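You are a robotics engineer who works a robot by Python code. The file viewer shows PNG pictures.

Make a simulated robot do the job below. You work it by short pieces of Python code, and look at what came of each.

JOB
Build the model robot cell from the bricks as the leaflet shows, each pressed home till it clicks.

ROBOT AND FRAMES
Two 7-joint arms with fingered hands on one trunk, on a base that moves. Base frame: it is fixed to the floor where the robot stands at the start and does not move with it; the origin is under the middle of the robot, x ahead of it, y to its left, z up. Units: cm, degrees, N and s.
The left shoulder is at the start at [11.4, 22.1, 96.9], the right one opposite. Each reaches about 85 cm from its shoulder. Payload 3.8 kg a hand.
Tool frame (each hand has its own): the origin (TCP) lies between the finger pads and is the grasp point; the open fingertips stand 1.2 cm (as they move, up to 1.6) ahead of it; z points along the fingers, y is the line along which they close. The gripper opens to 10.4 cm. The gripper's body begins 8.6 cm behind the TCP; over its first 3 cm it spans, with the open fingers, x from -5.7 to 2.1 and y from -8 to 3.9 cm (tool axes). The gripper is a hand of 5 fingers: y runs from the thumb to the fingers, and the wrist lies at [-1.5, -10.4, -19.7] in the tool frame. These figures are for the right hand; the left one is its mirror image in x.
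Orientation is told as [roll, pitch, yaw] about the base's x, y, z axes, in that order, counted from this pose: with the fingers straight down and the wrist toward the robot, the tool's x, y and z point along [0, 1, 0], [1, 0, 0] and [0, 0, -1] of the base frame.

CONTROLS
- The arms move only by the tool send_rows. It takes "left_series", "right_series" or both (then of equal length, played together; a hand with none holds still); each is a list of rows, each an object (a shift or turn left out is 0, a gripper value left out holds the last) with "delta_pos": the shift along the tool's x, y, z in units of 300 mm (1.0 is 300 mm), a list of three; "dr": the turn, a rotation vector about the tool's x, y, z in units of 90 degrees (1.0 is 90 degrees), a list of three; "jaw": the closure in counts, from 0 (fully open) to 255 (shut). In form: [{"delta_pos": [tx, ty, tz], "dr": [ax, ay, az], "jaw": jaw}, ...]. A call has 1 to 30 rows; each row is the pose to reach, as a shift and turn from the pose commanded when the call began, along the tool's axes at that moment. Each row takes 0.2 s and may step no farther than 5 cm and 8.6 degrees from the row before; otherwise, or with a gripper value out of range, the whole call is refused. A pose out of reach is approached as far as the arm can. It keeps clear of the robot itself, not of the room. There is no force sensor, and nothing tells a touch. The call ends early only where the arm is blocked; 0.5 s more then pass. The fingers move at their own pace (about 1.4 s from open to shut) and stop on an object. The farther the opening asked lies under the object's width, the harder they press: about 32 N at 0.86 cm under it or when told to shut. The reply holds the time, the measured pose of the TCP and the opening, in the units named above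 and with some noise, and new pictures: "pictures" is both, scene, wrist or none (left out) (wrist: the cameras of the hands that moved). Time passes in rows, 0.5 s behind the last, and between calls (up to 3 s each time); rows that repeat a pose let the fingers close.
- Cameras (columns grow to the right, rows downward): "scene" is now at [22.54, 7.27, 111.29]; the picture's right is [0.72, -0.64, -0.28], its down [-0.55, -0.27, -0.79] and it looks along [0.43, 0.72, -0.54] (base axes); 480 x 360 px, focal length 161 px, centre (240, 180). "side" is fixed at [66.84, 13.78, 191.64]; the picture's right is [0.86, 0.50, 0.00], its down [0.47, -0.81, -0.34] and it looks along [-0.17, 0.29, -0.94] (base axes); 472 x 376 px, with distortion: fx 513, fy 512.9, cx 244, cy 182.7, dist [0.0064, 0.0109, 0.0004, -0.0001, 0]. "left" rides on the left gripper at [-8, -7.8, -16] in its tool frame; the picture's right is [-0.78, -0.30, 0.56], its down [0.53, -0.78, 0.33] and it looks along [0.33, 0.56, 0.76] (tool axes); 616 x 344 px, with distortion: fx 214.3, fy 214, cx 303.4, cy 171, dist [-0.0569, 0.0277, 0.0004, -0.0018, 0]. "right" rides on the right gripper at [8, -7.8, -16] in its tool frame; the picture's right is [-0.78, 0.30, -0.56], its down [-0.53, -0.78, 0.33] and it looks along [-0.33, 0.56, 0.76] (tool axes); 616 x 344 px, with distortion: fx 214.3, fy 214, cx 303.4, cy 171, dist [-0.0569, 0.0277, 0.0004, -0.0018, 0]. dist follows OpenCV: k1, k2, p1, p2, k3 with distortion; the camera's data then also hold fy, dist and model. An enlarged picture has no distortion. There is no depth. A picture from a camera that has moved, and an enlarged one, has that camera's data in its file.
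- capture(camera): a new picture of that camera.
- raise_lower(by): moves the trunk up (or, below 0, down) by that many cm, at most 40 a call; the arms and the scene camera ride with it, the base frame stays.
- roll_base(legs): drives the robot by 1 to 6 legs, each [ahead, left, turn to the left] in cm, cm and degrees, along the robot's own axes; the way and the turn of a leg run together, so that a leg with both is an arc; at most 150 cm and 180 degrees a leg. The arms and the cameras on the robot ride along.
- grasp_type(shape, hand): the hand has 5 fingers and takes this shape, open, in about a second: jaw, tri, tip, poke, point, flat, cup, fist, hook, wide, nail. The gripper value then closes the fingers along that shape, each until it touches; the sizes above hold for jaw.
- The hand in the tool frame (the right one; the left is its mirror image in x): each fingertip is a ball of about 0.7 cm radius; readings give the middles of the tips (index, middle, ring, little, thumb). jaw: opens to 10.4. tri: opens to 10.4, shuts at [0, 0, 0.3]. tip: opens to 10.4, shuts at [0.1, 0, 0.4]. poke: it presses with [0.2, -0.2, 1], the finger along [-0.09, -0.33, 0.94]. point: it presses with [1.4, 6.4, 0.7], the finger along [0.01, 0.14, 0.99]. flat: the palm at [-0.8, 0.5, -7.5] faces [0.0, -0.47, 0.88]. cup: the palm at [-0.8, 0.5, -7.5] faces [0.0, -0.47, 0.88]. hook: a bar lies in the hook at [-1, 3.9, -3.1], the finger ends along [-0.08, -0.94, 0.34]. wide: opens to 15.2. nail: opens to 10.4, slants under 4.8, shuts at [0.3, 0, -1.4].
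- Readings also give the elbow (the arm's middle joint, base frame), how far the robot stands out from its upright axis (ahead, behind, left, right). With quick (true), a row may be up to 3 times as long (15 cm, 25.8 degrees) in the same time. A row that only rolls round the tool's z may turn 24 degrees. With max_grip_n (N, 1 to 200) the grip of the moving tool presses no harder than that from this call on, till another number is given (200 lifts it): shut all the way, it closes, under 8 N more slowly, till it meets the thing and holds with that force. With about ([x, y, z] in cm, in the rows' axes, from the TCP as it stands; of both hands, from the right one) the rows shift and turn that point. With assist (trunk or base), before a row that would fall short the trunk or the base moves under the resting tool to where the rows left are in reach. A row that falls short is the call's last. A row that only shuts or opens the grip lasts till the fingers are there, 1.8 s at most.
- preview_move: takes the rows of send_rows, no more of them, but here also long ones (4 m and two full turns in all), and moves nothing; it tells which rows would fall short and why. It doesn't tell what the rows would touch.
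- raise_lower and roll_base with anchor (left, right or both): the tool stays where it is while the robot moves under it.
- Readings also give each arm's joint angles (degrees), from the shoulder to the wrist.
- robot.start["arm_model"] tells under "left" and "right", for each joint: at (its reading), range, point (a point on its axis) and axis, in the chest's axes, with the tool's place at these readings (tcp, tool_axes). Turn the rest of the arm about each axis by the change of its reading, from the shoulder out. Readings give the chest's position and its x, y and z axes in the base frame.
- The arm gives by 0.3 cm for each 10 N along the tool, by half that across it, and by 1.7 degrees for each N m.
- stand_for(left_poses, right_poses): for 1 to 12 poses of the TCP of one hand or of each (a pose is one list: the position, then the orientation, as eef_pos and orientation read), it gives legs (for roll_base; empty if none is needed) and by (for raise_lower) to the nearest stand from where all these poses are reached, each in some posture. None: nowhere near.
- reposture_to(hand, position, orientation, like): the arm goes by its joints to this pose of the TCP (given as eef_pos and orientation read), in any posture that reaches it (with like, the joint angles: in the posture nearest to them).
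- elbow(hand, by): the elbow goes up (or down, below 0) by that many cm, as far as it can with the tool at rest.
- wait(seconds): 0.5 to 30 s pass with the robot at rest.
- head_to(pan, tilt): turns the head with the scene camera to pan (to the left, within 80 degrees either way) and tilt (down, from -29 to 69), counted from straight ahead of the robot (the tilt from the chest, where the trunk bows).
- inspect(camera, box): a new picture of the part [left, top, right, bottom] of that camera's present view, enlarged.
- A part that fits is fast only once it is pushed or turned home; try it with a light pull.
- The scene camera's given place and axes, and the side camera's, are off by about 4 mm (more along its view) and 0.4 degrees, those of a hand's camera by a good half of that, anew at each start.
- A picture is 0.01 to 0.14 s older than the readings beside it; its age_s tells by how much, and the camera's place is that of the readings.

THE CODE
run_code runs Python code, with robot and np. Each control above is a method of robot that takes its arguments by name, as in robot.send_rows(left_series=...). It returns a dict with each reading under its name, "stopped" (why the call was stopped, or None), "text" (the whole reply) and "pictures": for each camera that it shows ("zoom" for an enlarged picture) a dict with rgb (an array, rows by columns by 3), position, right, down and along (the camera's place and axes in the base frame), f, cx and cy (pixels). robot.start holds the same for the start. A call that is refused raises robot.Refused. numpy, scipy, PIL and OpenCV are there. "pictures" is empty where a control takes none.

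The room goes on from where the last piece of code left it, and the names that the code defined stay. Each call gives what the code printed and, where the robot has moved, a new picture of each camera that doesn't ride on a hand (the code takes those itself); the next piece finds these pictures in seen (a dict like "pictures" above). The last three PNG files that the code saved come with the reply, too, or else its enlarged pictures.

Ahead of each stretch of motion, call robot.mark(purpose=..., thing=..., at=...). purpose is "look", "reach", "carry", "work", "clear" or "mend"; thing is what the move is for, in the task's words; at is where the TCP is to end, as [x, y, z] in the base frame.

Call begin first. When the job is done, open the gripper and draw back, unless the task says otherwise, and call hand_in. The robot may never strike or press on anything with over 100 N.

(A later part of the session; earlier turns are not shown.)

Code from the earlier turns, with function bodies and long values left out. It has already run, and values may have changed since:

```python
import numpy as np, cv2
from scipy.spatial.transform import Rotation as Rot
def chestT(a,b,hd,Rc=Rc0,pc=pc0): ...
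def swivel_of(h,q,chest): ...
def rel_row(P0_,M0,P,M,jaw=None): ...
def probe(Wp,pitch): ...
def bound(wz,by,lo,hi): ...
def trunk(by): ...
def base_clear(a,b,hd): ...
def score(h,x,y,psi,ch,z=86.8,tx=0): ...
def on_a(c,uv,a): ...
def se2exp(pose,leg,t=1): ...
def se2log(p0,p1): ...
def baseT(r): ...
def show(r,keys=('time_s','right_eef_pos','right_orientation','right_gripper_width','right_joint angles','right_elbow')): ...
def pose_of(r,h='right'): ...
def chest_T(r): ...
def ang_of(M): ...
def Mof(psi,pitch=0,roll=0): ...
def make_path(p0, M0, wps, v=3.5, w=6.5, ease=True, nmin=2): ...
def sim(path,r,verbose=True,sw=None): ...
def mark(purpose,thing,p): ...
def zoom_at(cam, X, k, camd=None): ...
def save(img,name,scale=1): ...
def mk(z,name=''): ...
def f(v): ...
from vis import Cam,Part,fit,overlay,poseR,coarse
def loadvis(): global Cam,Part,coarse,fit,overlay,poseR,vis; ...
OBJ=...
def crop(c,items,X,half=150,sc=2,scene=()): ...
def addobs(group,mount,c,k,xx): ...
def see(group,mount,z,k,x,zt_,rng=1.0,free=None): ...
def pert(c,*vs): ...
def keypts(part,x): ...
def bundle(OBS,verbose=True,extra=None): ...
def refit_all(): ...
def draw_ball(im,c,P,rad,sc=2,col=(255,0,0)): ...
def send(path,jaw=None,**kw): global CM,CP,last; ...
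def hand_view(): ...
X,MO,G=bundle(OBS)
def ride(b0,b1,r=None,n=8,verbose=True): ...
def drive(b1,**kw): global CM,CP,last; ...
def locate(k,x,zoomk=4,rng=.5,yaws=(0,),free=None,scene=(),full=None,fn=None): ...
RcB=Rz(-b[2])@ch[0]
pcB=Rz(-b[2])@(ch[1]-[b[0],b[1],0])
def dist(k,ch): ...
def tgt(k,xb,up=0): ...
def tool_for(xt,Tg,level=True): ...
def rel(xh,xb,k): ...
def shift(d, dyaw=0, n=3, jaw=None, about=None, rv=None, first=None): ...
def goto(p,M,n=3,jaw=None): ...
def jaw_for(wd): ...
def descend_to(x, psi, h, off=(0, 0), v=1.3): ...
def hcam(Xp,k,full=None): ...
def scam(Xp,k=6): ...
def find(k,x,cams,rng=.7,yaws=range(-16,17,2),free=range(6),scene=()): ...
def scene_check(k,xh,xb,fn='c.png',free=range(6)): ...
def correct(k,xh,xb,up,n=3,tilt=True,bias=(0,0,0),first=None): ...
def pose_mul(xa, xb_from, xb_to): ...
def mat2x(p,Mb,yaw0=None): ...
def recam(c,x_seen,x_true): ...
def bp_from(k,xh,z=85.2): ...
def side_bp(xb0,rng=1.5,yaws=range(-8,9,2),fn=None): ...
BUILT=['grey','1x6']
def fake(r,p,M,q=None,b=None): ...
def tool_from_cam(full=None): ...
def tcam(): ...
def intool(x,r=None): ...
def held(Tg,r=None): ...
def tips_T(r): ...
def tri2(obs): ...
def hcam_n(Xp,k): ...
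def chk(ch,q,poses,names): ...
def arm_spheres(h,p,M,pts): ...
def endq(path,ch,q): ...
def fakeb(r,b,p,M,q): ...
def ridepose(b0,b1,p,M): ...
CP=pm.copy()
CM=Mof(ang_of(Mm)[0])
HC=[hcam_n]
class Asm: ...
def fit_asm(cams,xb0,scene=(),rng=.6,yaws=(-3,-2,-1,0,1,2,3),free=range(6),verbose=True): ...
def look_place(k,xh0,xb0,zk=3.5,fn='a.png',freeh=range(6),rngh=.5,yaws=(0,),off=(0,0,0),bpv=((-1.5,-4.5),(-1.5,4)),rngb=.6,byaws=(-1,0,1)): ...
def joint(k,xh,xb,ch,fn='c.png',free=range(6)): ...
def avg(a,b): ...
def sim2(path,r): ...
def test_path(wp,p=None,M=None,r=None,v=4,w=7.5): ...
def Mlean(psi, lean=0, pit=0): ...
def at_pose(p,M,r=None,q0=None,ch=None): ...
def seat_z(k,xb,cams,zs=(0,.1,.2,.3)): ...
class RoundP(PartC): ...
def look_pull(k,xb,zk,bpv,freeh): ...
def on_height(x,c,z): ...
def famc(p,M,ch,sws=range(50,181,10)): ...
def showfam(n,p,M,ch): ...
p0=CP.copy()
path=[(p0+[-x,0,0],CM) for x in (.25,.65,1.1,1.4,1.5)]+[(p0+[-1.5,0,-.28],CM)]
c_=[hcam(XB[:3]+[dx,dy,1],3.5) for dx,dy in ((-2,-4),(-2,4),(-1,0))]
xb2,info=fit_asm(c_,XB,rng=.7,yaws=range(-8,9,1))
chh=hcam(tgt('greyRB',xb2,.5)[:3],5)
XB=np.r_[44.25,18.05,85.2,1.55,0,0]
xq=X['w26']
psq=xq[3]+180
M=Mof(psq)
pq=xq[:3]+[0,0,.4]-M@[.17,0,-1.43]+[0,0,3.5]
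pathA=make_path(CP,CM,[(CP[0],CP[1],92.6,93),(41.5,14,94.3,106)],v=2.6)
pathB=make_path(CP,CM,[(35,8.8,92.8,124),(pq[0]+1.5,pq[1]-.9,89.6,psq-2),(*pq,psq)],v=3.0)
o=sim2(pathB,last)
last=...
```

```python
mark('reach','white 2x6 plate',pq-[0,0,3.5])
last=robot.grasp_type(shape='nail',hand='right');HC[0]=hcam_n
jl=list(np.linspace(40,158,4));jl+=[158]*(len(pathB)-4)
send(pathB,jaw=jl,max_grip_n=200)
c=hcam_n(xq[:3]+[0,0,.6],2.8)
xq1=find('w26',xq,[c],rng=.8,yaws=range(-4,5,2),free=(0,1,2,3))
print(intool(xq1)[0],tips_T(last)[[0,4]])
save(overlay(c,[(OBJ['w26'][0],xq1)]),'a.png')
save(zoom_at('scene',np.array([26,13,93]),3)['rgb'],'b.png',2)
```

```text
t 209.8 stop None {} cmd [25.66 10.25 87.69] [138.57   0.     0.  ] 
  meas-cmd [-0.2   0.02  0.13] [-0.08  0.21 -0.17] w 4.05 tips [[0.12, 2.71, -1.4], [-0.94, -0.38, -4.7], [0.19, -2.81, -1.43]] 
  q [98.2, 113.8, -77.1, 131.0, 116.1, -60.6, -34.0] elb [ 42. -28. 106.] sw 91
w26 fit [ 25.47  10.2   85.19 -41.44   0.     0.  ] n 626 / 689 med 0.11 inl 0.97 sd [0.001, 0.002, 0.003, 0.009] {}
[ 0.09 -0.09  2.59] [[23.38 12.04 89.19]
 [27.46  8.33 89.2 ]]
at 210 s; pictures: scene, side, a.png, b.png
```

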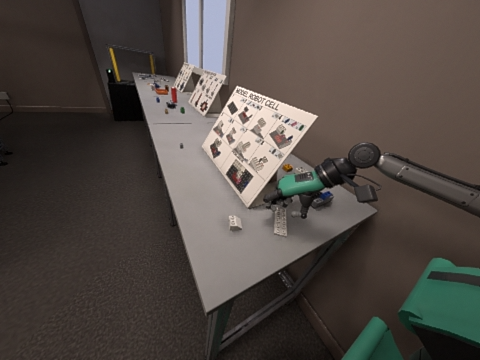

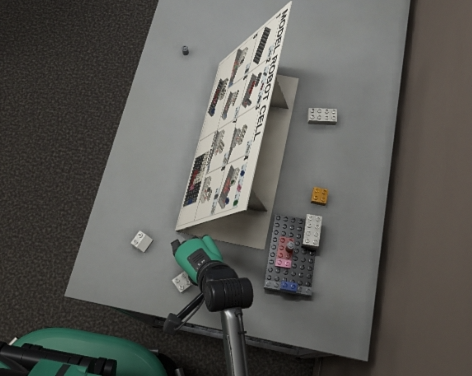

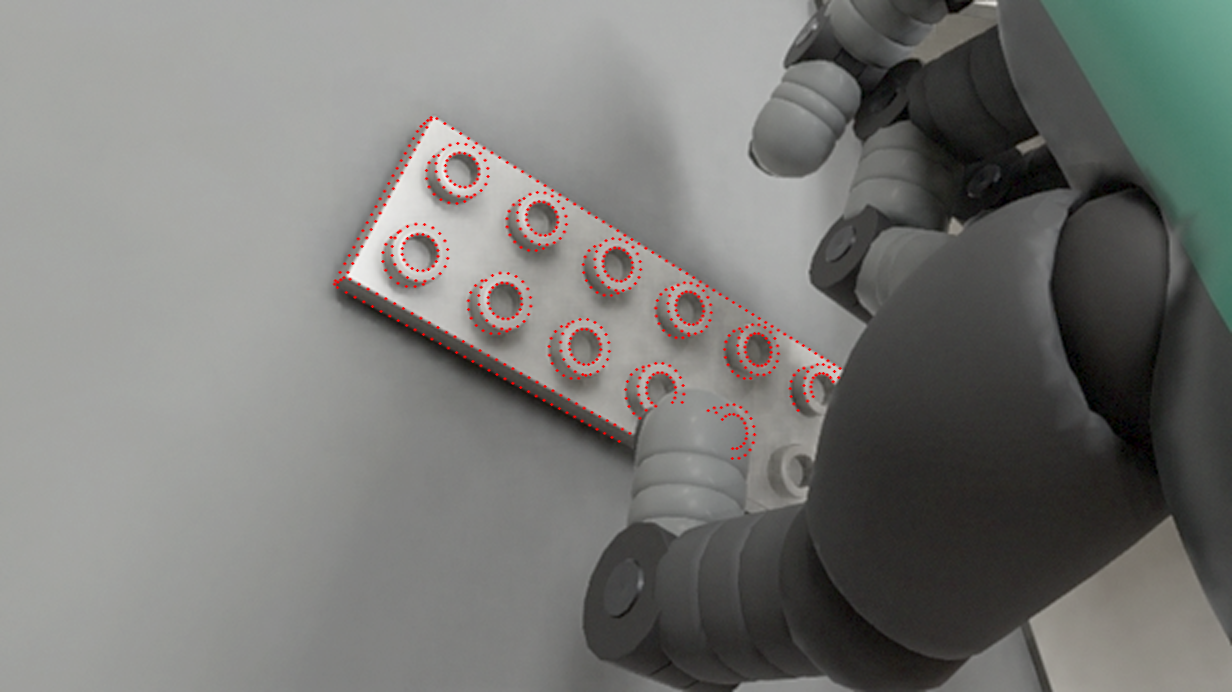

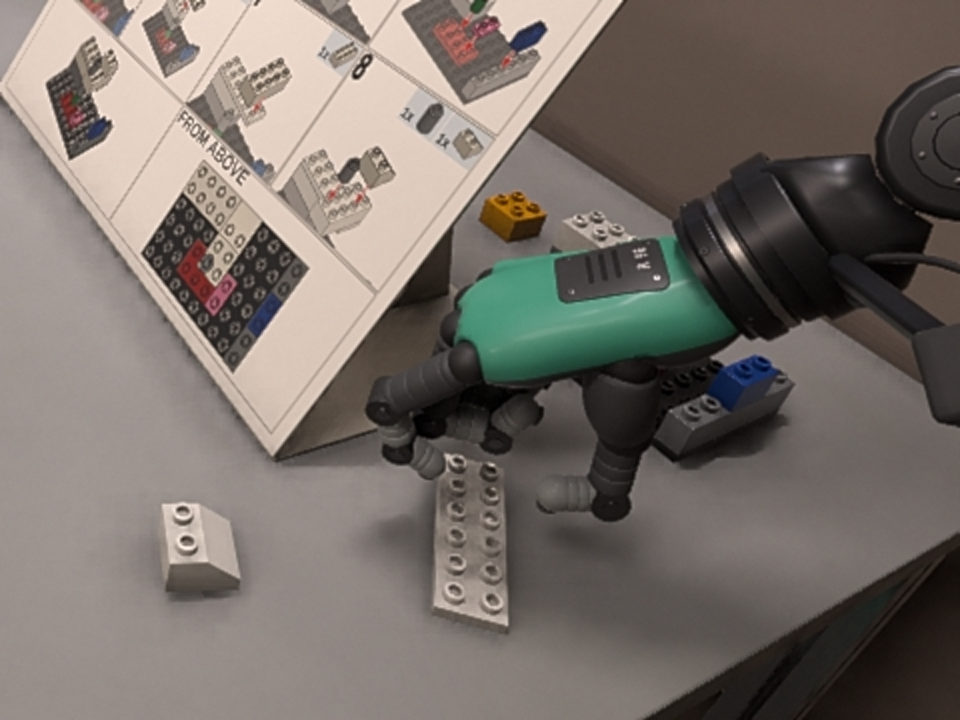

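```python
tc=tips_T(last)[[0,4]].mean(0)
d=np.r_[xq1[:2]-tc[:2],-3.54];print(d)
p1=CP+d;ps=xq1[3]+180+.5
path=make_path(CP,CM,[(p1[0],p1[1],p1[2]+1.6,ps),(*p1,ps)],v=1.1)
mark('reach','white 2x6 plate',p1)
send(path+[path[-1]],jaw=[158]*len(path)+[255],max_grip_n=5)
c=hcam_n(xq[:3]+[0,0,.6],2.8)
xq2=find('w26',xq1,[c],rng=.6,yaws=range(-6,7,2))
Tg=intool(xq2);print(Tg[0],tips_T(last)[[0,4]])
if abs(Tg[0][0]-.17)<.4 and abs(Tg[0][1])<.4 and last['right_gripper_width']>2.4:
    mark('carry','white 2x6 plate',tgt('w26',XB)[:3]+[0,0,-.85])
    send(goto(CP+[0,0,3.2],CM,4))
    x0=held(Tg);c=hcam_n(x0[:3]+[0,0,.6],2.8)
    xq3=find('w26',x0,[c],rng=.5,yaws=range(-6,7,2))
    Tg=intool(xq3);print(Tg[0],tips_T(last)[[0,4]],Rot.from_matrix(Tg[1]).as_euler('xyz',degrees=True))
    save(overlay(c,[(OBJ['w26'][0],xq3)]),'a.png')
```

```text
[ 0.05  0.01 -3.54]
t 212.2 stop None {} cmd [25.72 10.26 84.15] [139.06   0.     0.  ] 
  meas-cmd [-0.02 -0.04  0.19] [-0.23  0.2  -0.26] w 2.82 tips [[0.25, 1.92, -1.47], [-0.9, -0.4, -5.01], [0.21, -2.34, -1.51]] 
  q [98.3, 113.4, -84.7, 130.8, 112.8, -55.8, -37.0] elb [ 42. -27. 105.] sw 93
w26 fit [ 25.56  10.03  85.15 -40.72   0.2    0.13] n 516 / 546 med 0.13 inl 0.97 sd [0.001, 0.003, 0.003, 0.022, 0.042, 0.039] {}
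[ 0.21 -0.02 -0.88] [[24.07 11.27 85.74]
 [27.31  8.5  85.77]]
t 213.4 stop None {} cmd [25.72 10.26 87.35] [139.06   0.     0.  ] 
  meas-cmd [-0.1   0.06  0.16] [-0.15  0.13 -0.26] w 2.64 tips [[0.25, 1.92, -1.47], [-0.81, -0.27, -5.69], [0.2, -2.13, -1.46]] 
  q [99.8, 113.2, -79.7, 130.6, 115.1, -60.6, -34.7] elb [ 43. -27. 106.] sw 91
w26 fit [ 25.31  10.25  88.14 -41.73   4.01  -3.48] n 507 / 547 med 0.15 inl 0.95 sd [0.002, 0.003, 0.004, 0.031, 0.058, 0.055] {}
[ 0.21  0.06 -0.72] [[23.89 11.45 88.89]
 [26.97  8.82 88.87]] [-174.55    0.1   -89.38]
at 213 s; pictures: scene, side, a.png
```

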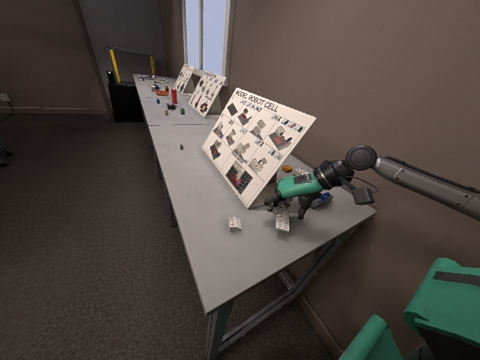

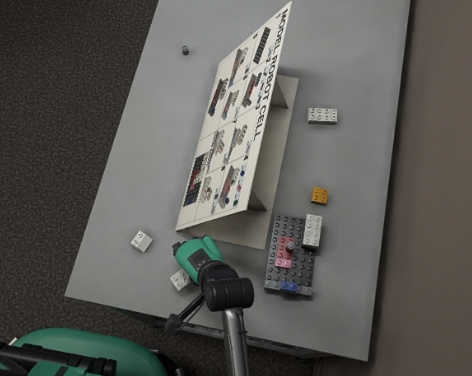

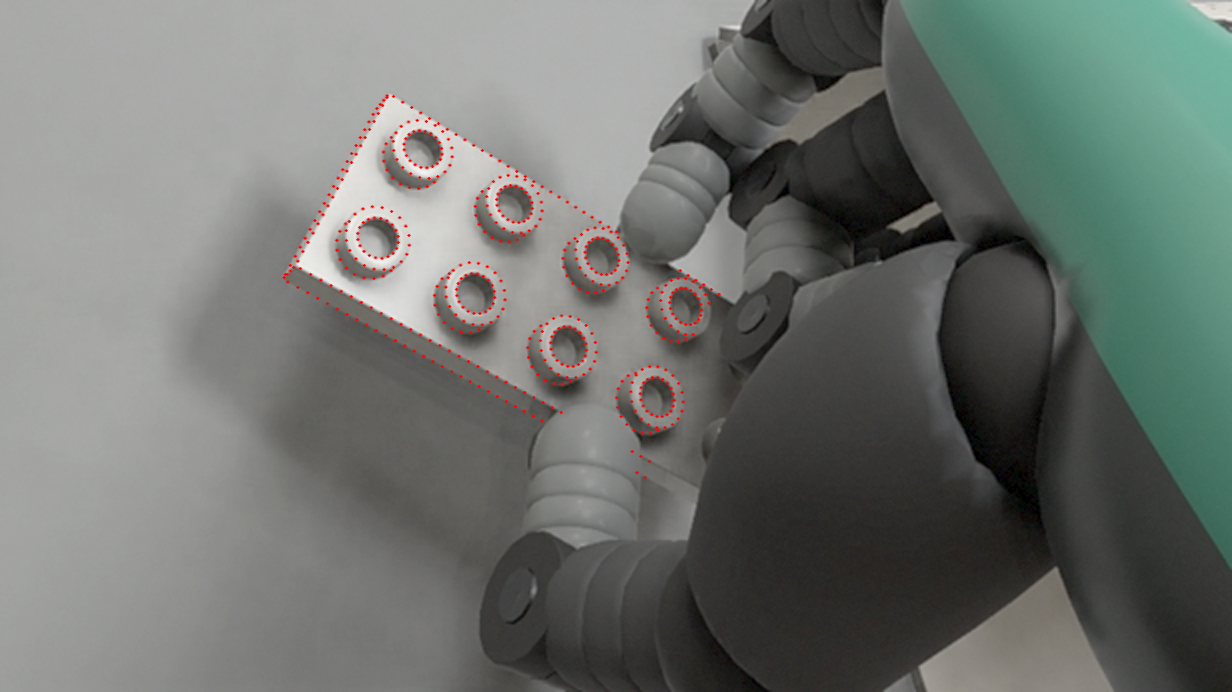

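```python
xt=tgt('w26',XB,1.3);pt,Mt=tool_for(xt,Tg,level=False);an=ang_of(Mt);an[0]%=360;print(pt,an)
b0=baseT(last)
for st in [tuple(b0),(-3,-28.8,89.5),(-2,-28.7,88),(-1,-28.7,88),(0,-28.7,88)]:
    ch=chestT(*st,RcB,pcB);p2,M2=ridepose(b0,np.array(st),CP,CM);print(st,'base clear %.1f'%base_clear(*st),p2,ang_of(M2))
    for dz in (-1.3,2): showfam('place',pt+[0,0,dz],Mt,ch)
    showfam('place level',pt,Mof(an[0]),ch)
```

```text
[47.41 21.48 90.23] [182.16  -0.16   5.44]
(np.float64(-7.625222242483185), np.float64(-28.915305389235293), np.float64(91.3)) base clear 3.8 [25.72 10.26 87.35] [139.06   0.     0.  ]
   place d63 
   place d63 
   place level d62 90:m1,w3,l8 100:m3,w3,l8 110:m4,w3,l8 120:m5,w3,l8
(-3, -28.8, 89.5) base clear 4.0 [31.55  9.31 87.35] [137.26   0.     0.  ]
   place d60 80:m1,w3,l8 90:m4,w3,l8 100:m7,w3,l8 110:m9,w3,l8 120:m6,w3,l8
   place d60 90:m1,w3,l9 100:m4,w3,l9 110:m6,w3,l9 120:m4,w3,l9
   place level d59 70:m2,w3,l8 80:m5,w3,l8 90:m9,w3,l8 100:m12,w3,l8 110:m12,w3,l8
(-2, -28.7, 88) base clear 4.1 [33.54  8.49 87.35] [135.76   0.     0.  ]
   place d59 80:m3,w3,l8 90:m6,w3,l8 100:m8,w3,l8 110:m11,w3,l8 120:m7,w3,l8
   place d60 90:m3,w3,l9 100:m5,w3,l9 110:m8,w3,l9 120:m5,w3,l9
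   place level d58 70:m3,w3,l8 80:m7,w3,l8 90:m10,w3,l8 100:m13,w3,l8 110:m13,w3,l8
(-1, -28.7, 88) base clear 4.0 [34.54  8.49 87.35] [135.76   0.     0.  ]
   place d59 70:m0,w3,l8 80:m4,w3,l8 90:m7,w3,l8 100:m10,w3,l8 110:m13,w3,l8 120:m5,w3,l8
   place d59 80:m1,w3,l9 90:m4,w3,l9 100:m7,w3,l9 110:m9,w3,l9 120:m3,w3,l9
   place level d58 70:m4,w3,l8 80:m8,w3,l8 90:m12,w3,l8 100:m15,w3,l8 110:m12,w3,l8 170:m1,w3,l8
(0, -28.7, 88) base clear 4.0 [35.54  8.49 87.35] [135.76   0.     0.  ]
   place d58 70:m1,w3,l8 80:m5,w3,l8 90:m9,w3,l8 100:m12,w3,l8 110:m14,w3,l8 120:m4,w3,l8
   place d59 80:m2,w3,l9 90:m6,w3,l9 100:m9,w3,l9 110:m11,w3,l9 120:m2,w3,l9
   place level d57 60:m0,w3,l8 70:m5,w3,l8 80:m9,w3,l8 90:m13,w3,l8 100:m16,w3,l8 110:m10,w3,l8 130:m1,w3,l8 170:m0,w3,l8
at 213 s; pictures: none, as the robot has not moved
```

```python
S2=np.array([.8,-28.7,87.5])
path=make_path(CP,CM,[(26.6,9.3,91.3,139)],v=1.6);print(sim2(path,last))
q1=endq(path,chest_T(last),last['right_joint angles']);f1=fake(last,*path[-1],q1)
leg,w=ride(b0,S2,f1,n=4);print(leg,w)
mark('carry','white 2x6 plate',pt-[0,0,1.3])
send(path)
r=drive(S2)
x0=held(Tg);c=hcam_n(x0[:3]+[0,0,.6],2.8)
xq3=find('w26',x0,[c],rng=.5,yaws=range(-6,7,2))
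Tg=intool(xq3);print(Tg[0],last['right_fingertips'],Rot.from_matrix(Tg[1]).as_euler('xyz',degrees=True))
cb=[hcam_n(XB[:3]+[0,-5,2],3),hcam_n(XB[:3]+[0,0,2],3),scam(XB[:3]+[0,0,2],6)]
xb2,info=fit_asm(cb[2:],XB,rng=.75,yaws=(-1,0,1),free=(0,1,2,3))
save(overlay(c,[(OBJ['w26'][0],xq3)]),'a.png');save(overlay(cb[2],[(Asm(BUILT),xb2)]),'b.png')
```

```text
(array([15.9, 18.4,  2.3]), array([100., 114., -79., 130., 116., -68., -35.]), array([103., 115., -75., 131., 119., -62., -34.]), np.float64(0.01))
[ -7.6 -28.9  91.3] [26.6  9.3 91.3] 139.0 [16.  19.2  3.1  3.8]
[ -5.5 -28.8  90.4] [29.3  8.8 91.3] 138.0 [13.9 19.4  3.9  3.9]
[ -3.4 -28.7  89.4] [32.1  8.3 91.3] 137.0 [11.8 19.6  5.4  4. ]
[ -1.3 -28.7  88.4] [34.8  7.8 91.3] 136.0 [ 9.7 19.9  6.9  4. ]
[  0.8 -28.7  87.5] [37.5  7.2 91.3] 135.0 [ 7.7 20.1  8.7  4. ]
[0.3035763282068167, -8.42404950994688, -3.799999999999997] [ 7.68 19.23  3.07  3.78]
t 214.7 stop None {} cmd [26.6  9.3 91.3] [139.   0.   0.] 
  meas-cmd [-0.03  0.09  0.21] [-0.08  0.21 -0.2 ] w 2.64 tips [[0.25, 1.92, -1.47], [-0.81, -0.27, -5.69], [0.2, -2.13, -1.46]] 
  q [102.0, 114.8, -74.2, 129.4, 119.5, -67.4, -34.4] elb [ 42. -28. 106.] sw 87
base [  0.58 -28.65  87.8 ] None None tcp [37.41  7.24 91.53] [135.2   0.    0. ] t 216.5
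w26 fit [ 37.17   7.14  92.21 -45.55   4.58  -4.42] n 509 / 547 med 0.14 inl 0.93 sd [0.001, 0.003, 0.004, 0.03, 0.056, 0.054] {}
[ 0.19  0.07 -0.7 ] [[0.25, 1.92, -1.47], [-0.81, -0.27, -5.69], [-2.52, -0.6, -6.33], [-3.6, -0.7, -6.93], [0.2, -2.13, -1.46]] [-173.47   -0.04  -89.32]
asm fit [44.36 17.88 85.25  1.96  0.    0.  ] n 3141 / 4098 med 0.39 inl 0.82 sd [0.012, 0.008, 0.01, 0.022] {}
at 216 s; pictures: scene, side, a.png, b.png
```

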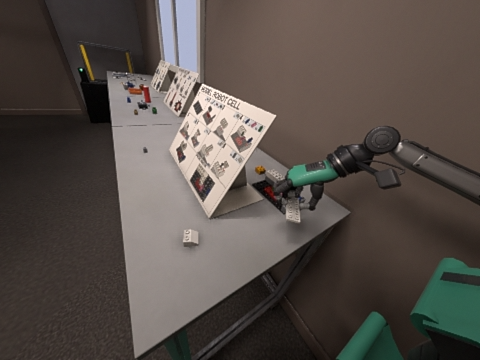

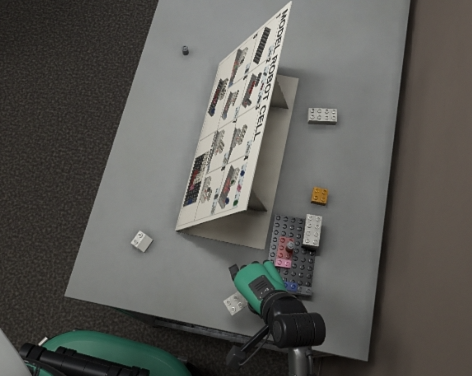

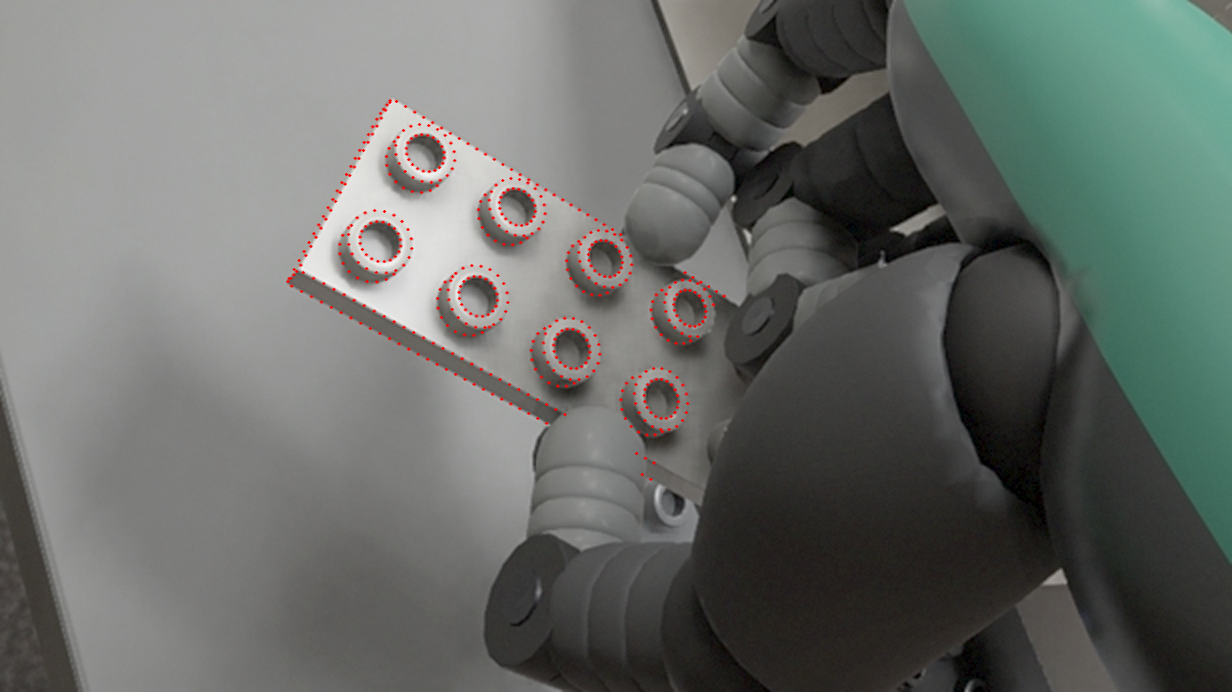

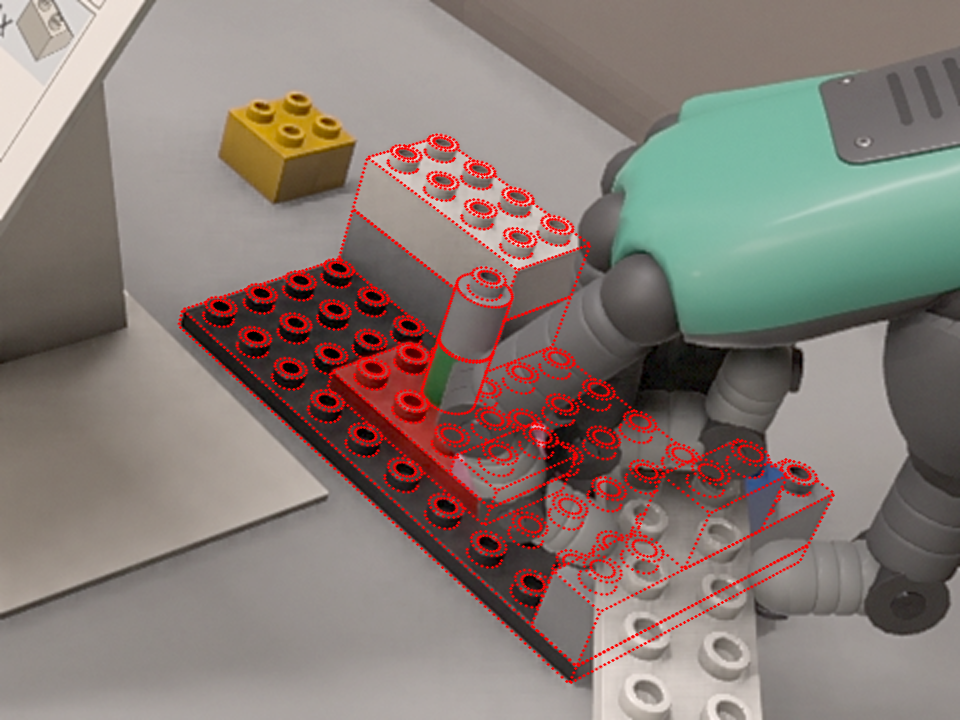

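```python
XB=np.r_[44.3,18.0,85.2,1.75,0,0]
xt=tgt('w26',XB,1.45);pt,Mt=tool_for(xt,Tg,level=False);an=ang_of(Mt);an[0]%=360;print(pt,an)
wp=[(41,11.5,92.4,152,0,1.5),(pt[0]-1.2,pt[1]-2.2,92.2,an[0]-6,an[1],an[2]-1),(pt[0],pt[1],91.4,*an),(*pt,*an)]
path=make_path(CP,CM,wp,v=2.6,w=6.5);o=sim2(path,last);print(len(path),o)
rows=[rel_row(CP,CM,p,M) for p,M in path];pv=robot.preview_move(right_series=rows);print(pv['text'][:600])
if o[0].min()>2.2 and o[3]<.1:
    send(path)
    bpv=((0,-5),(-2.5,-3),(-2.5,3))
    xh,XB,ch=look_place('w26',held(Tg),XB,zk=2.8,yaws=(-2,0,2),bpv=bpv,byaws=(-1,0,1),off=(0,-1.5,0))
    xs=joint('w26',xh,XB,ch)
```

```text
[47.47 21.41 90.41] [182.43  -0.04   6.53]
10 (array([ 2.7, 14.4,  8.3]), array([ 102.,   63.,  -75.,   54.,  119., -112.,  -91.]), array([105., 112., -74., 126., 126., -70., -38.]), np.float64(0.01))
every row is in reach
right fingertips at the last pose, as now bent (base frame): [[64.5, 41.9, 91.7], [66.1, 44.2, 95.8], [65.8, 45.8, 96.2], [65.4, 47.0, 96.7], [68.4, 43.4, 91.7]]
t 218.9 stop None {} cmd [47.47 21.41 90.41] [-177.57   -0.04    6.53] 
  meas-cmd [ 0.02  0.11 -0.21] [-0.07  0.16 -0.03] w 2.62 tips [[0.25, 1.92, -1.47], [-0.81, -0.27, -5.69], [0.2, -2.13, -1.46]] 
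  q [101.9, 62.2, -72.3, 53.7, 117.5, -112.3, -91.0] elb [ 48.  -6. 104.] sw 76
w26 fit [47.45 21.43 90.83  3.1   5.06  0.86] n 525 / 545 med 0.19 inl 0.93 sd [0.004, 0.002, 0.006, 0.039, 0.078, 0.084] {}
asm fit [44.22 17.89 85.11  2.1   0.05 -0.11] n 8469 / 9042 med 0.26 inl 0.87 sd [0.001, 0.0, 0.001, 0.005, 0.009, 0.01] {}
  offset from seat [0.165, 0.226, 1.244] rot [5.02 0.93 1.01] in tool [ 0.14  0.02 -0.68]
  joint: offset [0.163, 0.231, 1.238] rot [5.21 0.79 0.94] n 1135 med 0.25 scene shift [ 0.13 -0.01  0.15 -0.14] med 0.33
at 219 s; pictures: scene, side, a.png, c.png
```

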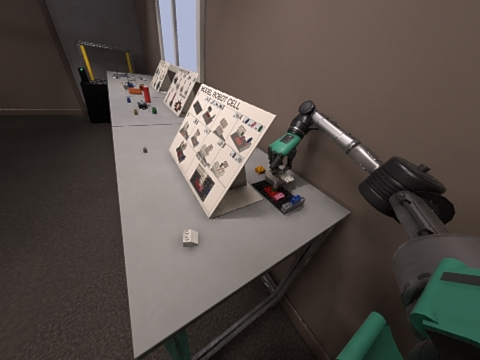

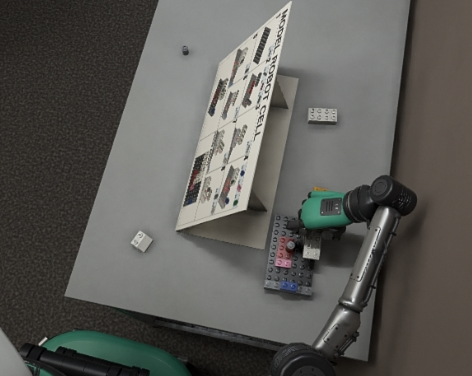

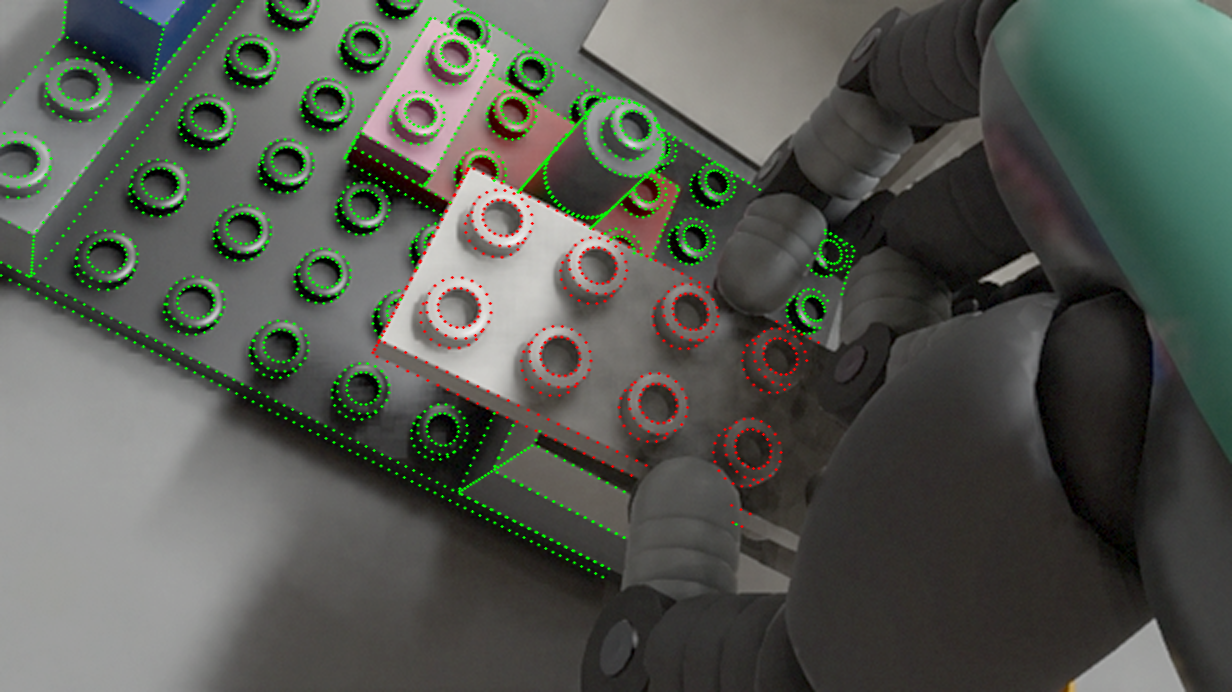

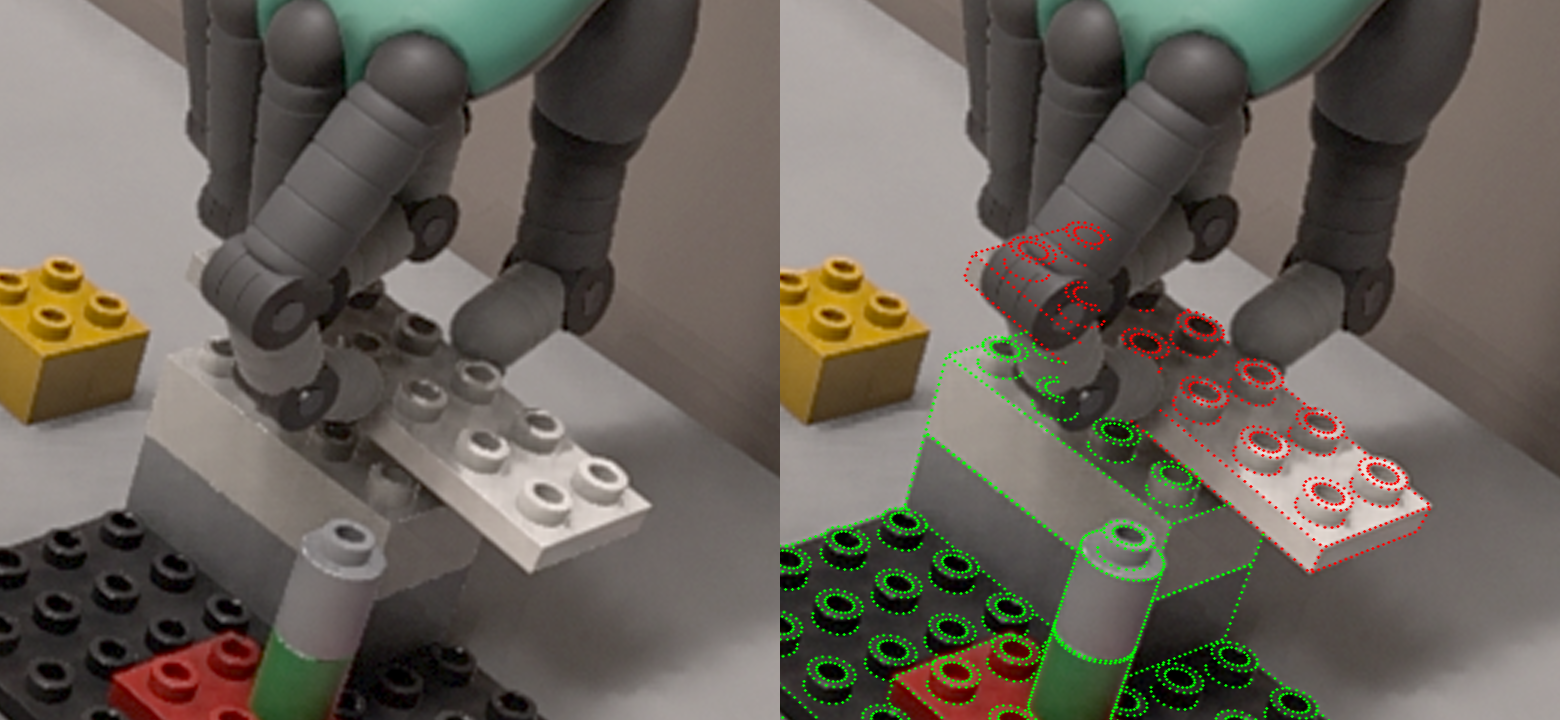

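```python
Tg=intool(xh);xa=avg(xh,xs);xa[1]-=.03
mark('carry','white 2x6 plate',CP+[-.16,-.2,-.9])
correct('w26',xa,XB,0.72,bias=(5.1,.25,0))
xh,XB,ch=look_place('w26',held(Tg),XB,zk=2.8,yaws=(-1,0,1),bpv=bpv,byaws=(0,),rngb=.3,off=(0,-1.5,0))
xs=joint('w26',xh,XB,ch);Tg=intool(xh)
```

```text
t 220.0 stop None {} cmd [47.32 21.21 89.89] [-178.54    0.57    6.57] 
  meas-cmd [ 0.13  0.05 -0.15] [0.17 0.08 0.15] w 2.62 tips [[0.25, 1.92, -1.47], [-0.81, -0.27, -5.69], [0.2, -2.13, -1.46]] 
  q [101.3, 63.7, -73.8, 56.3, 118.2, -110.0, -90.3] elb [ 48.  -6. 104.] sw 78
w26 fit [47.36 21.1  90.47  2.27  5.36 -0.14] n 525 / 545 med 0.18 inl 0.95 sd [0.004, 0.002, 0.006, 0.038, 0.075, 0.079] {}
asm fit [44.26 17.77 85.31  2.05 -0.03 -0.11] n 8532 / 9120 med 0.26 inl 0.88 sd [0.001, 0.0, 0.001, 0.005, 0.009, 0.01] {}
  offset from seat [0.027, 0.014, 0.682] rot [ 5.39 -0.04  0.22] in tool [ 0.14  0.01 -0.69]
  joint: offset [0.021, 0.021, 0.67] rot [ 5.62 -0.11  0.15] n 1140 med 0.24 scene shift [ 0.1   0.11 -0.05 -0.15] med 0.34
at 220 s; pictures: scene, side, a.png, c.png
```

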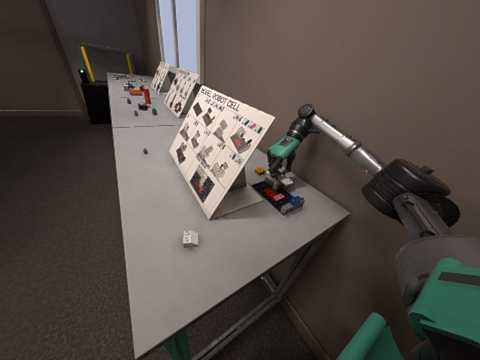

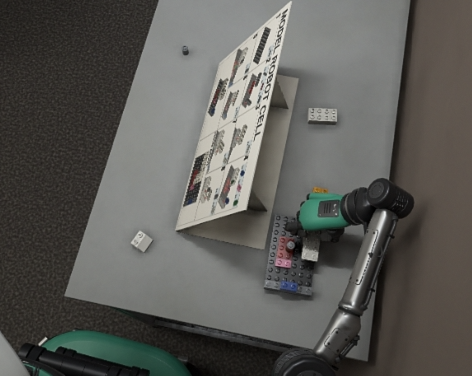

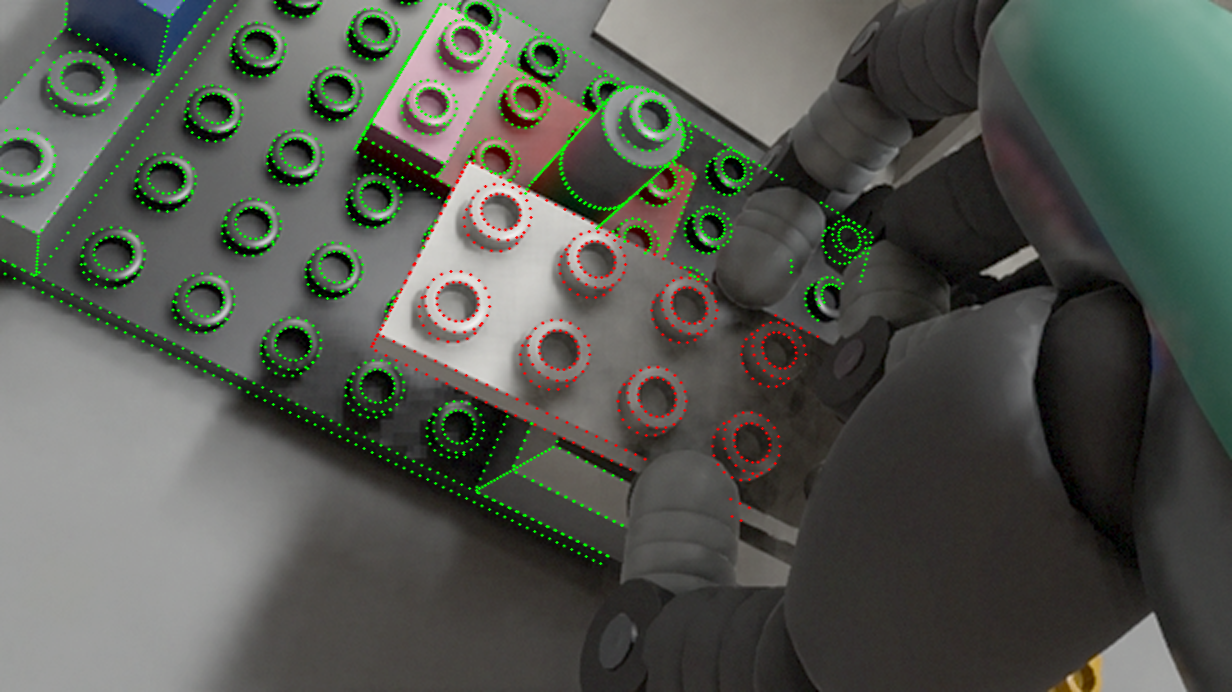

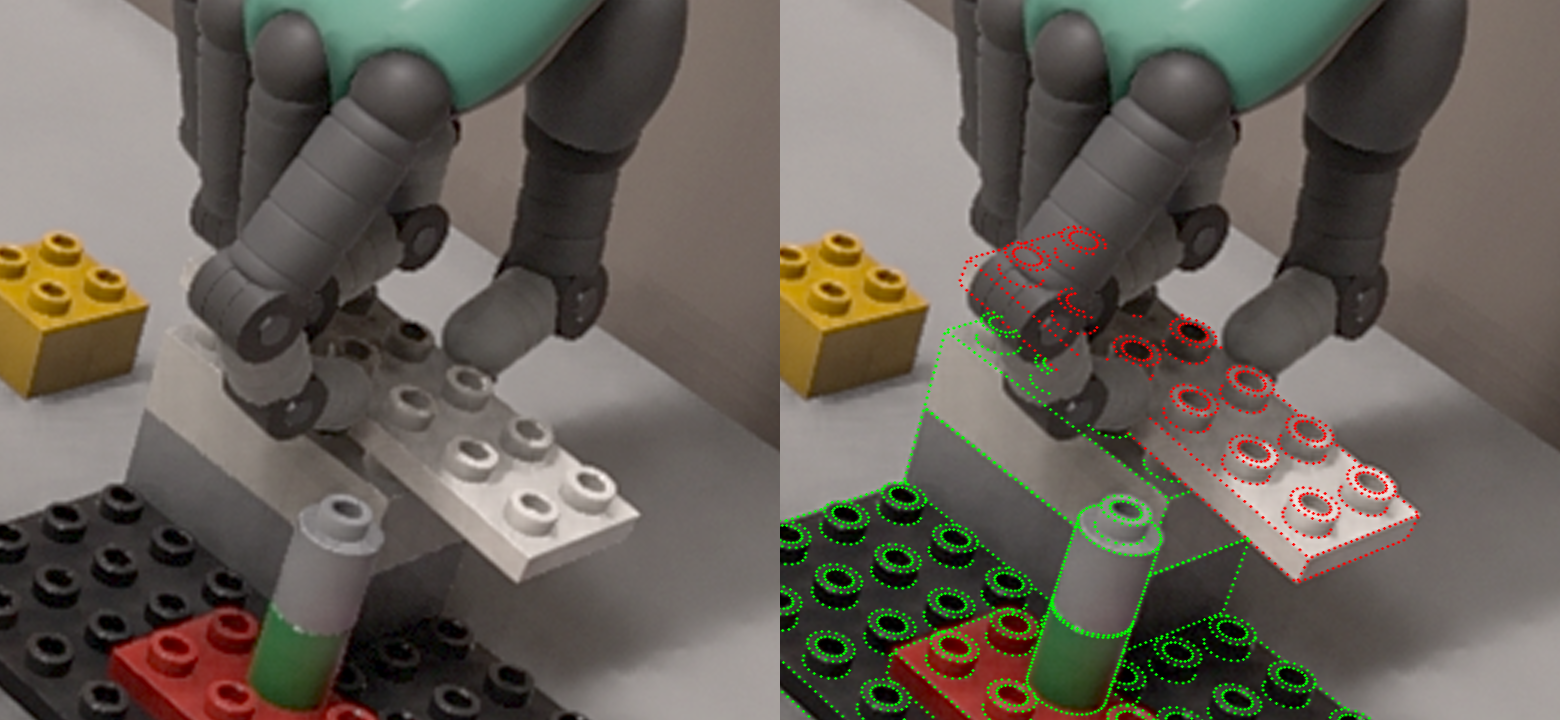

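```python
send(goto(CP+[0,0.02,-.5],CM,4))
x0=tgt('w26',XB,.35)
def look_w26(x0s):
    global XB
    ch=HC[0](tgt('w26',XB,.8)[:3]+[0,-1.5,0],2.8);part=OBJ['w26'][0];best=None
    cb=[ch]+[HC[0](XB[:3]+[dx,dy,1],3.5) for dx,dy in bpv]
    xb,info=fit_asm(cb,np.r_[XB[:2],85.2,XB[3],0,0],[(part,x0s[0])],rng=.4,yaws=(-1,0,1))
    for x0 in x0s:
        x0=coarse([ch],part,x0,rng=.3,yaws=(-1,0,1))
        x,info=fit([ch],part,x0,free=range(6),ws=(.15,.12,.1,.07,.05,.05),verbose=False)
        if best is None or info['med']<best[1]['med']:best=(x,info)
    xh=best[0];XB=xb;d,rv=rel(xh,xb,'w26');print('  offset',d.round(3).tolist(),'rot',rv.round(2),'med %.2f'%best[1]['med'],'in tool',intool(xh)[0])
    save(overlay(ch,[(part,xh),(Asm(BUILT),xb)]),'a.png');return xh,ch
xh,ch=look_w26([x0,x0+[0,0,0,0,2.5,0],x0+[0,0,0,0,5,0]])
xs=joint('w26',xh,XB,ch)
```

```text
t 221.0 stop None {} cmd [47.32 21.23 89.39] [-178.54    0.57    6.57] 
  meas-cmd [ 0.13 -0.01 -0.13] [0.17 0.08 0.05] w 2.63 tips [[0.25, 1.92, -1.47], [-0.81, -0.27, -5.69], [0.2, -2.13, -1.46]] 
  q [100.9, 63.6, -73.7, 56.1, 118.1, -109.6, -90.6] elb [ 49.  -6. 104.] sw 78
asm fit [44.43 17.82 85.24  2.13 -0.01 -0.26] n 8218 / 8854 med 0.26 inl 0.88 sd [0.001, 0.0, 0.001, 0.005, 0.009, 0.009] {}
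  offset [0.004, 0.006, 0.347] rot [ 0.77  0.27 -0.04] med 0.20 in tool [ 0.16  0.02 -0.71]
  joint: offset [0.006, 0.002, 0.347] rot [0.69 0.13 0.01] n 1114 med 0.27 scene shift [-0.05  0.08  0.03 -0.18] med 0.32
at 221 s; pictures: scene, side, a.png, c.png
```

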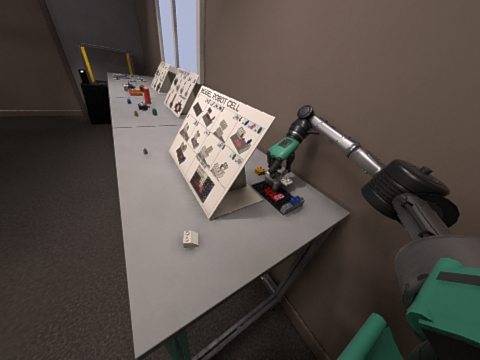

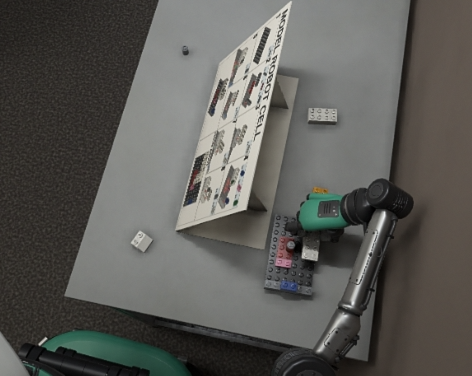

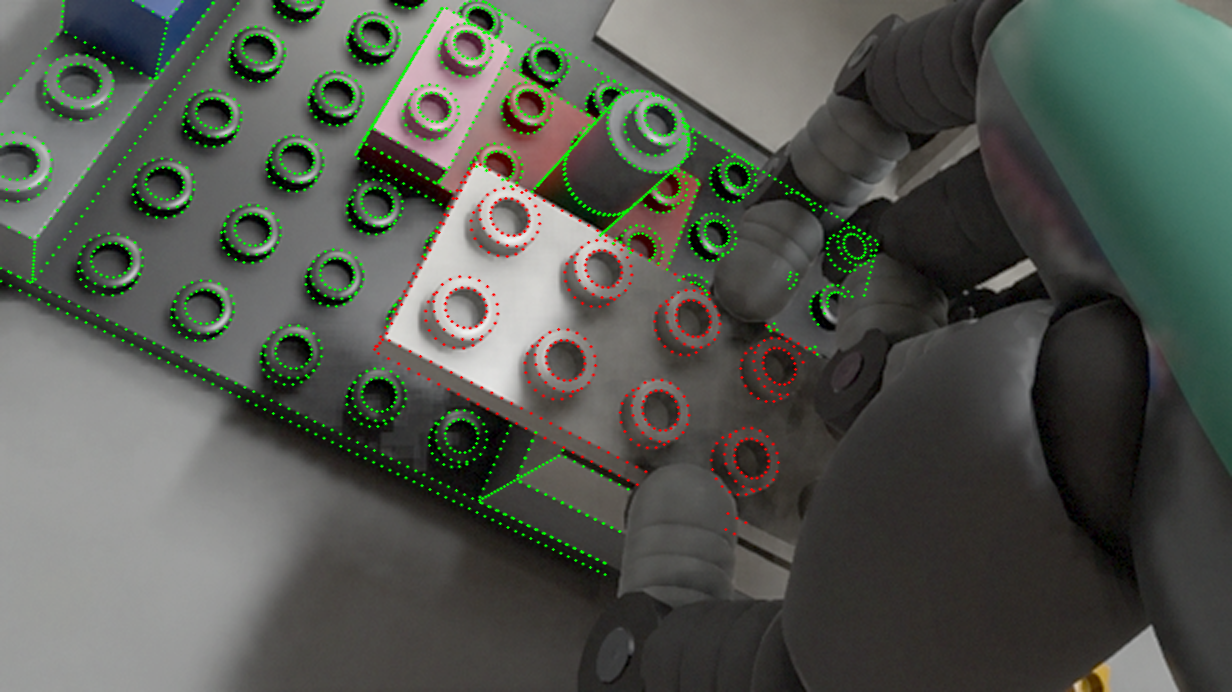

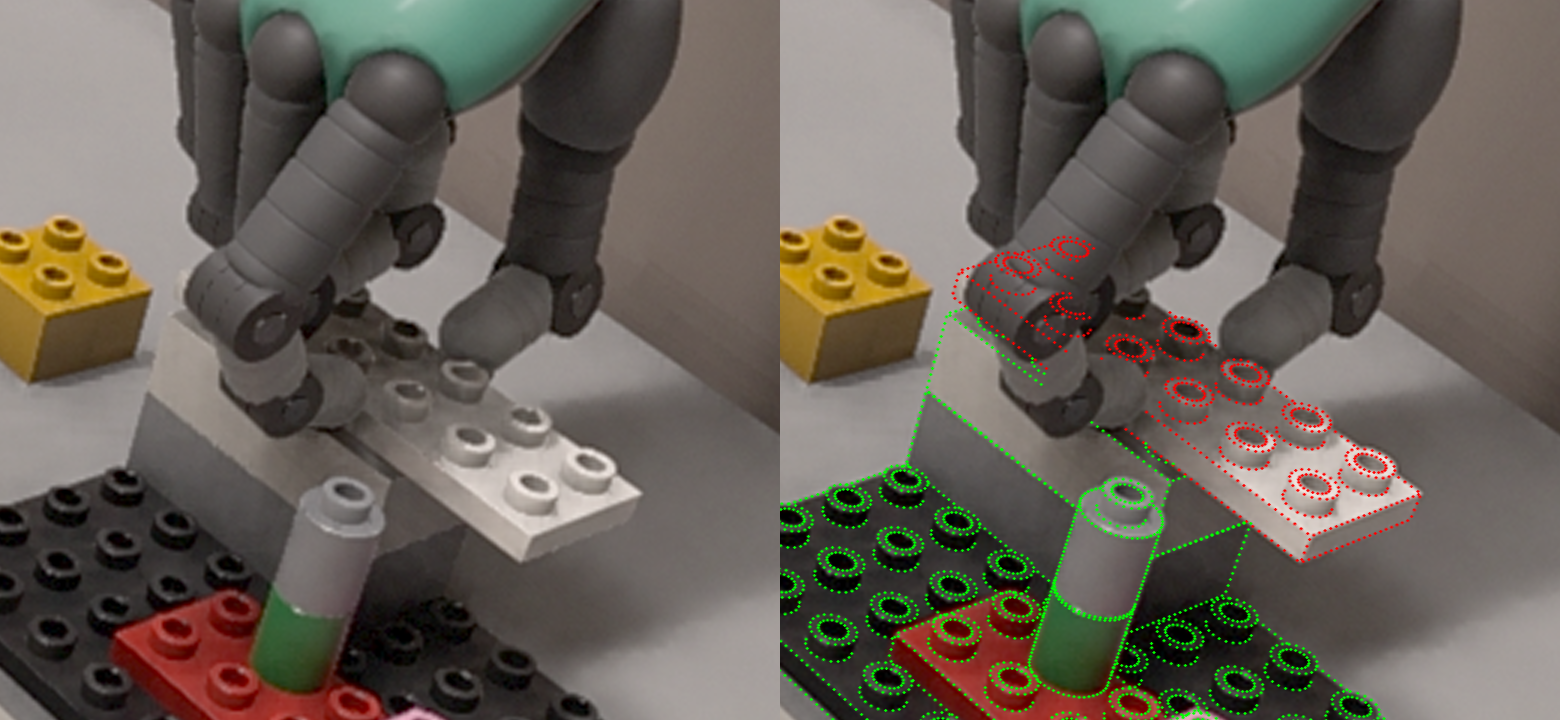

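```python
XBw=np.r_[44.3,17.82,85.2,2.1,0,0]
mark('carry','white 2x6 plate',CP+[0,0,-.1])
p1=CP+[0,0,-.28]
send([(CP+[0,0,-.14],CM),(p1,CM),(p1,CM)],jaw=[255,255,158])
pc_=XBw[:3]+poseR(XBw)@[3.2,4.8,0];print(pc_)
an=ang_of(CM);an[0]%=360
path=make_path(CP,CM,[(CP[0],CP[1],91.6,an[0]-2,0,5.5),(pc_[0],pc_[1]-.5,93.6,150,0,2),(pc_[0],pc_[1],94.2,100,0,0)],v=1.6,w=8);o=sim2(path,last);print(len(path),o)
if o[0].min()>2.2 and o[3]<.1:
    mark('reach','white 2x6 plate',(pc_[0],pc_[1],92))
    send(path)
    last=robot.grasp_type(shape='tri',hand='right');HC[0]=hcam
    path=make_path(CP,CM,[(pc_[0],pc_[1],93.0,92.1)],v=.5,w=3)
    path+=[path[-1]]*0
    send(path,jaw=list(np.linspace(60,177,len(path)-1))+[177],max_grip_n=200)
    bpv=((-1.5,-4.5),(-2,3))
    xh,XB,ch=look_place('w26',tgt('w26',XBw,.33),XBw,zk=2.8,yaws=(-1,0,1),bpv=bpv,byaws=(-2,-1,0,1,2))
    xs=joint('w26',xh,XB,ch)
    print((tips_T(last)[[0,1,4]]-XB[:3])@poseR(XB))
```

```text
t 222.9 stop None {} cmd [47.32 21.23 89.11] [-178.54    0.57    6.57] 
  meas-cmd [ 0.04  0.04 -0.1 ] [0.17 0.08 0.05] w 4.09 tips [[0.24, 2.77, -1.44], [-0.9, -0.4, -4.65], [0.15, -2.8, -1.46]] 
  q [100.4, 63.6, -73.8, 56.2, 118.1, -109.3, -90.8] elb [ 49.  -6. 104.] sw 79
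[47.32 22.73 85.2 ]
14 (array([ 1.9, 14.3,  5.2]), array([ 101.,   64.,  -73.,   56.,   94., -110.,  -90.]), array([103.,  90., -71., 101., 120., -68.,  -1.]), np.float64(0.01))
at 223 s; pictures: scene, side
```

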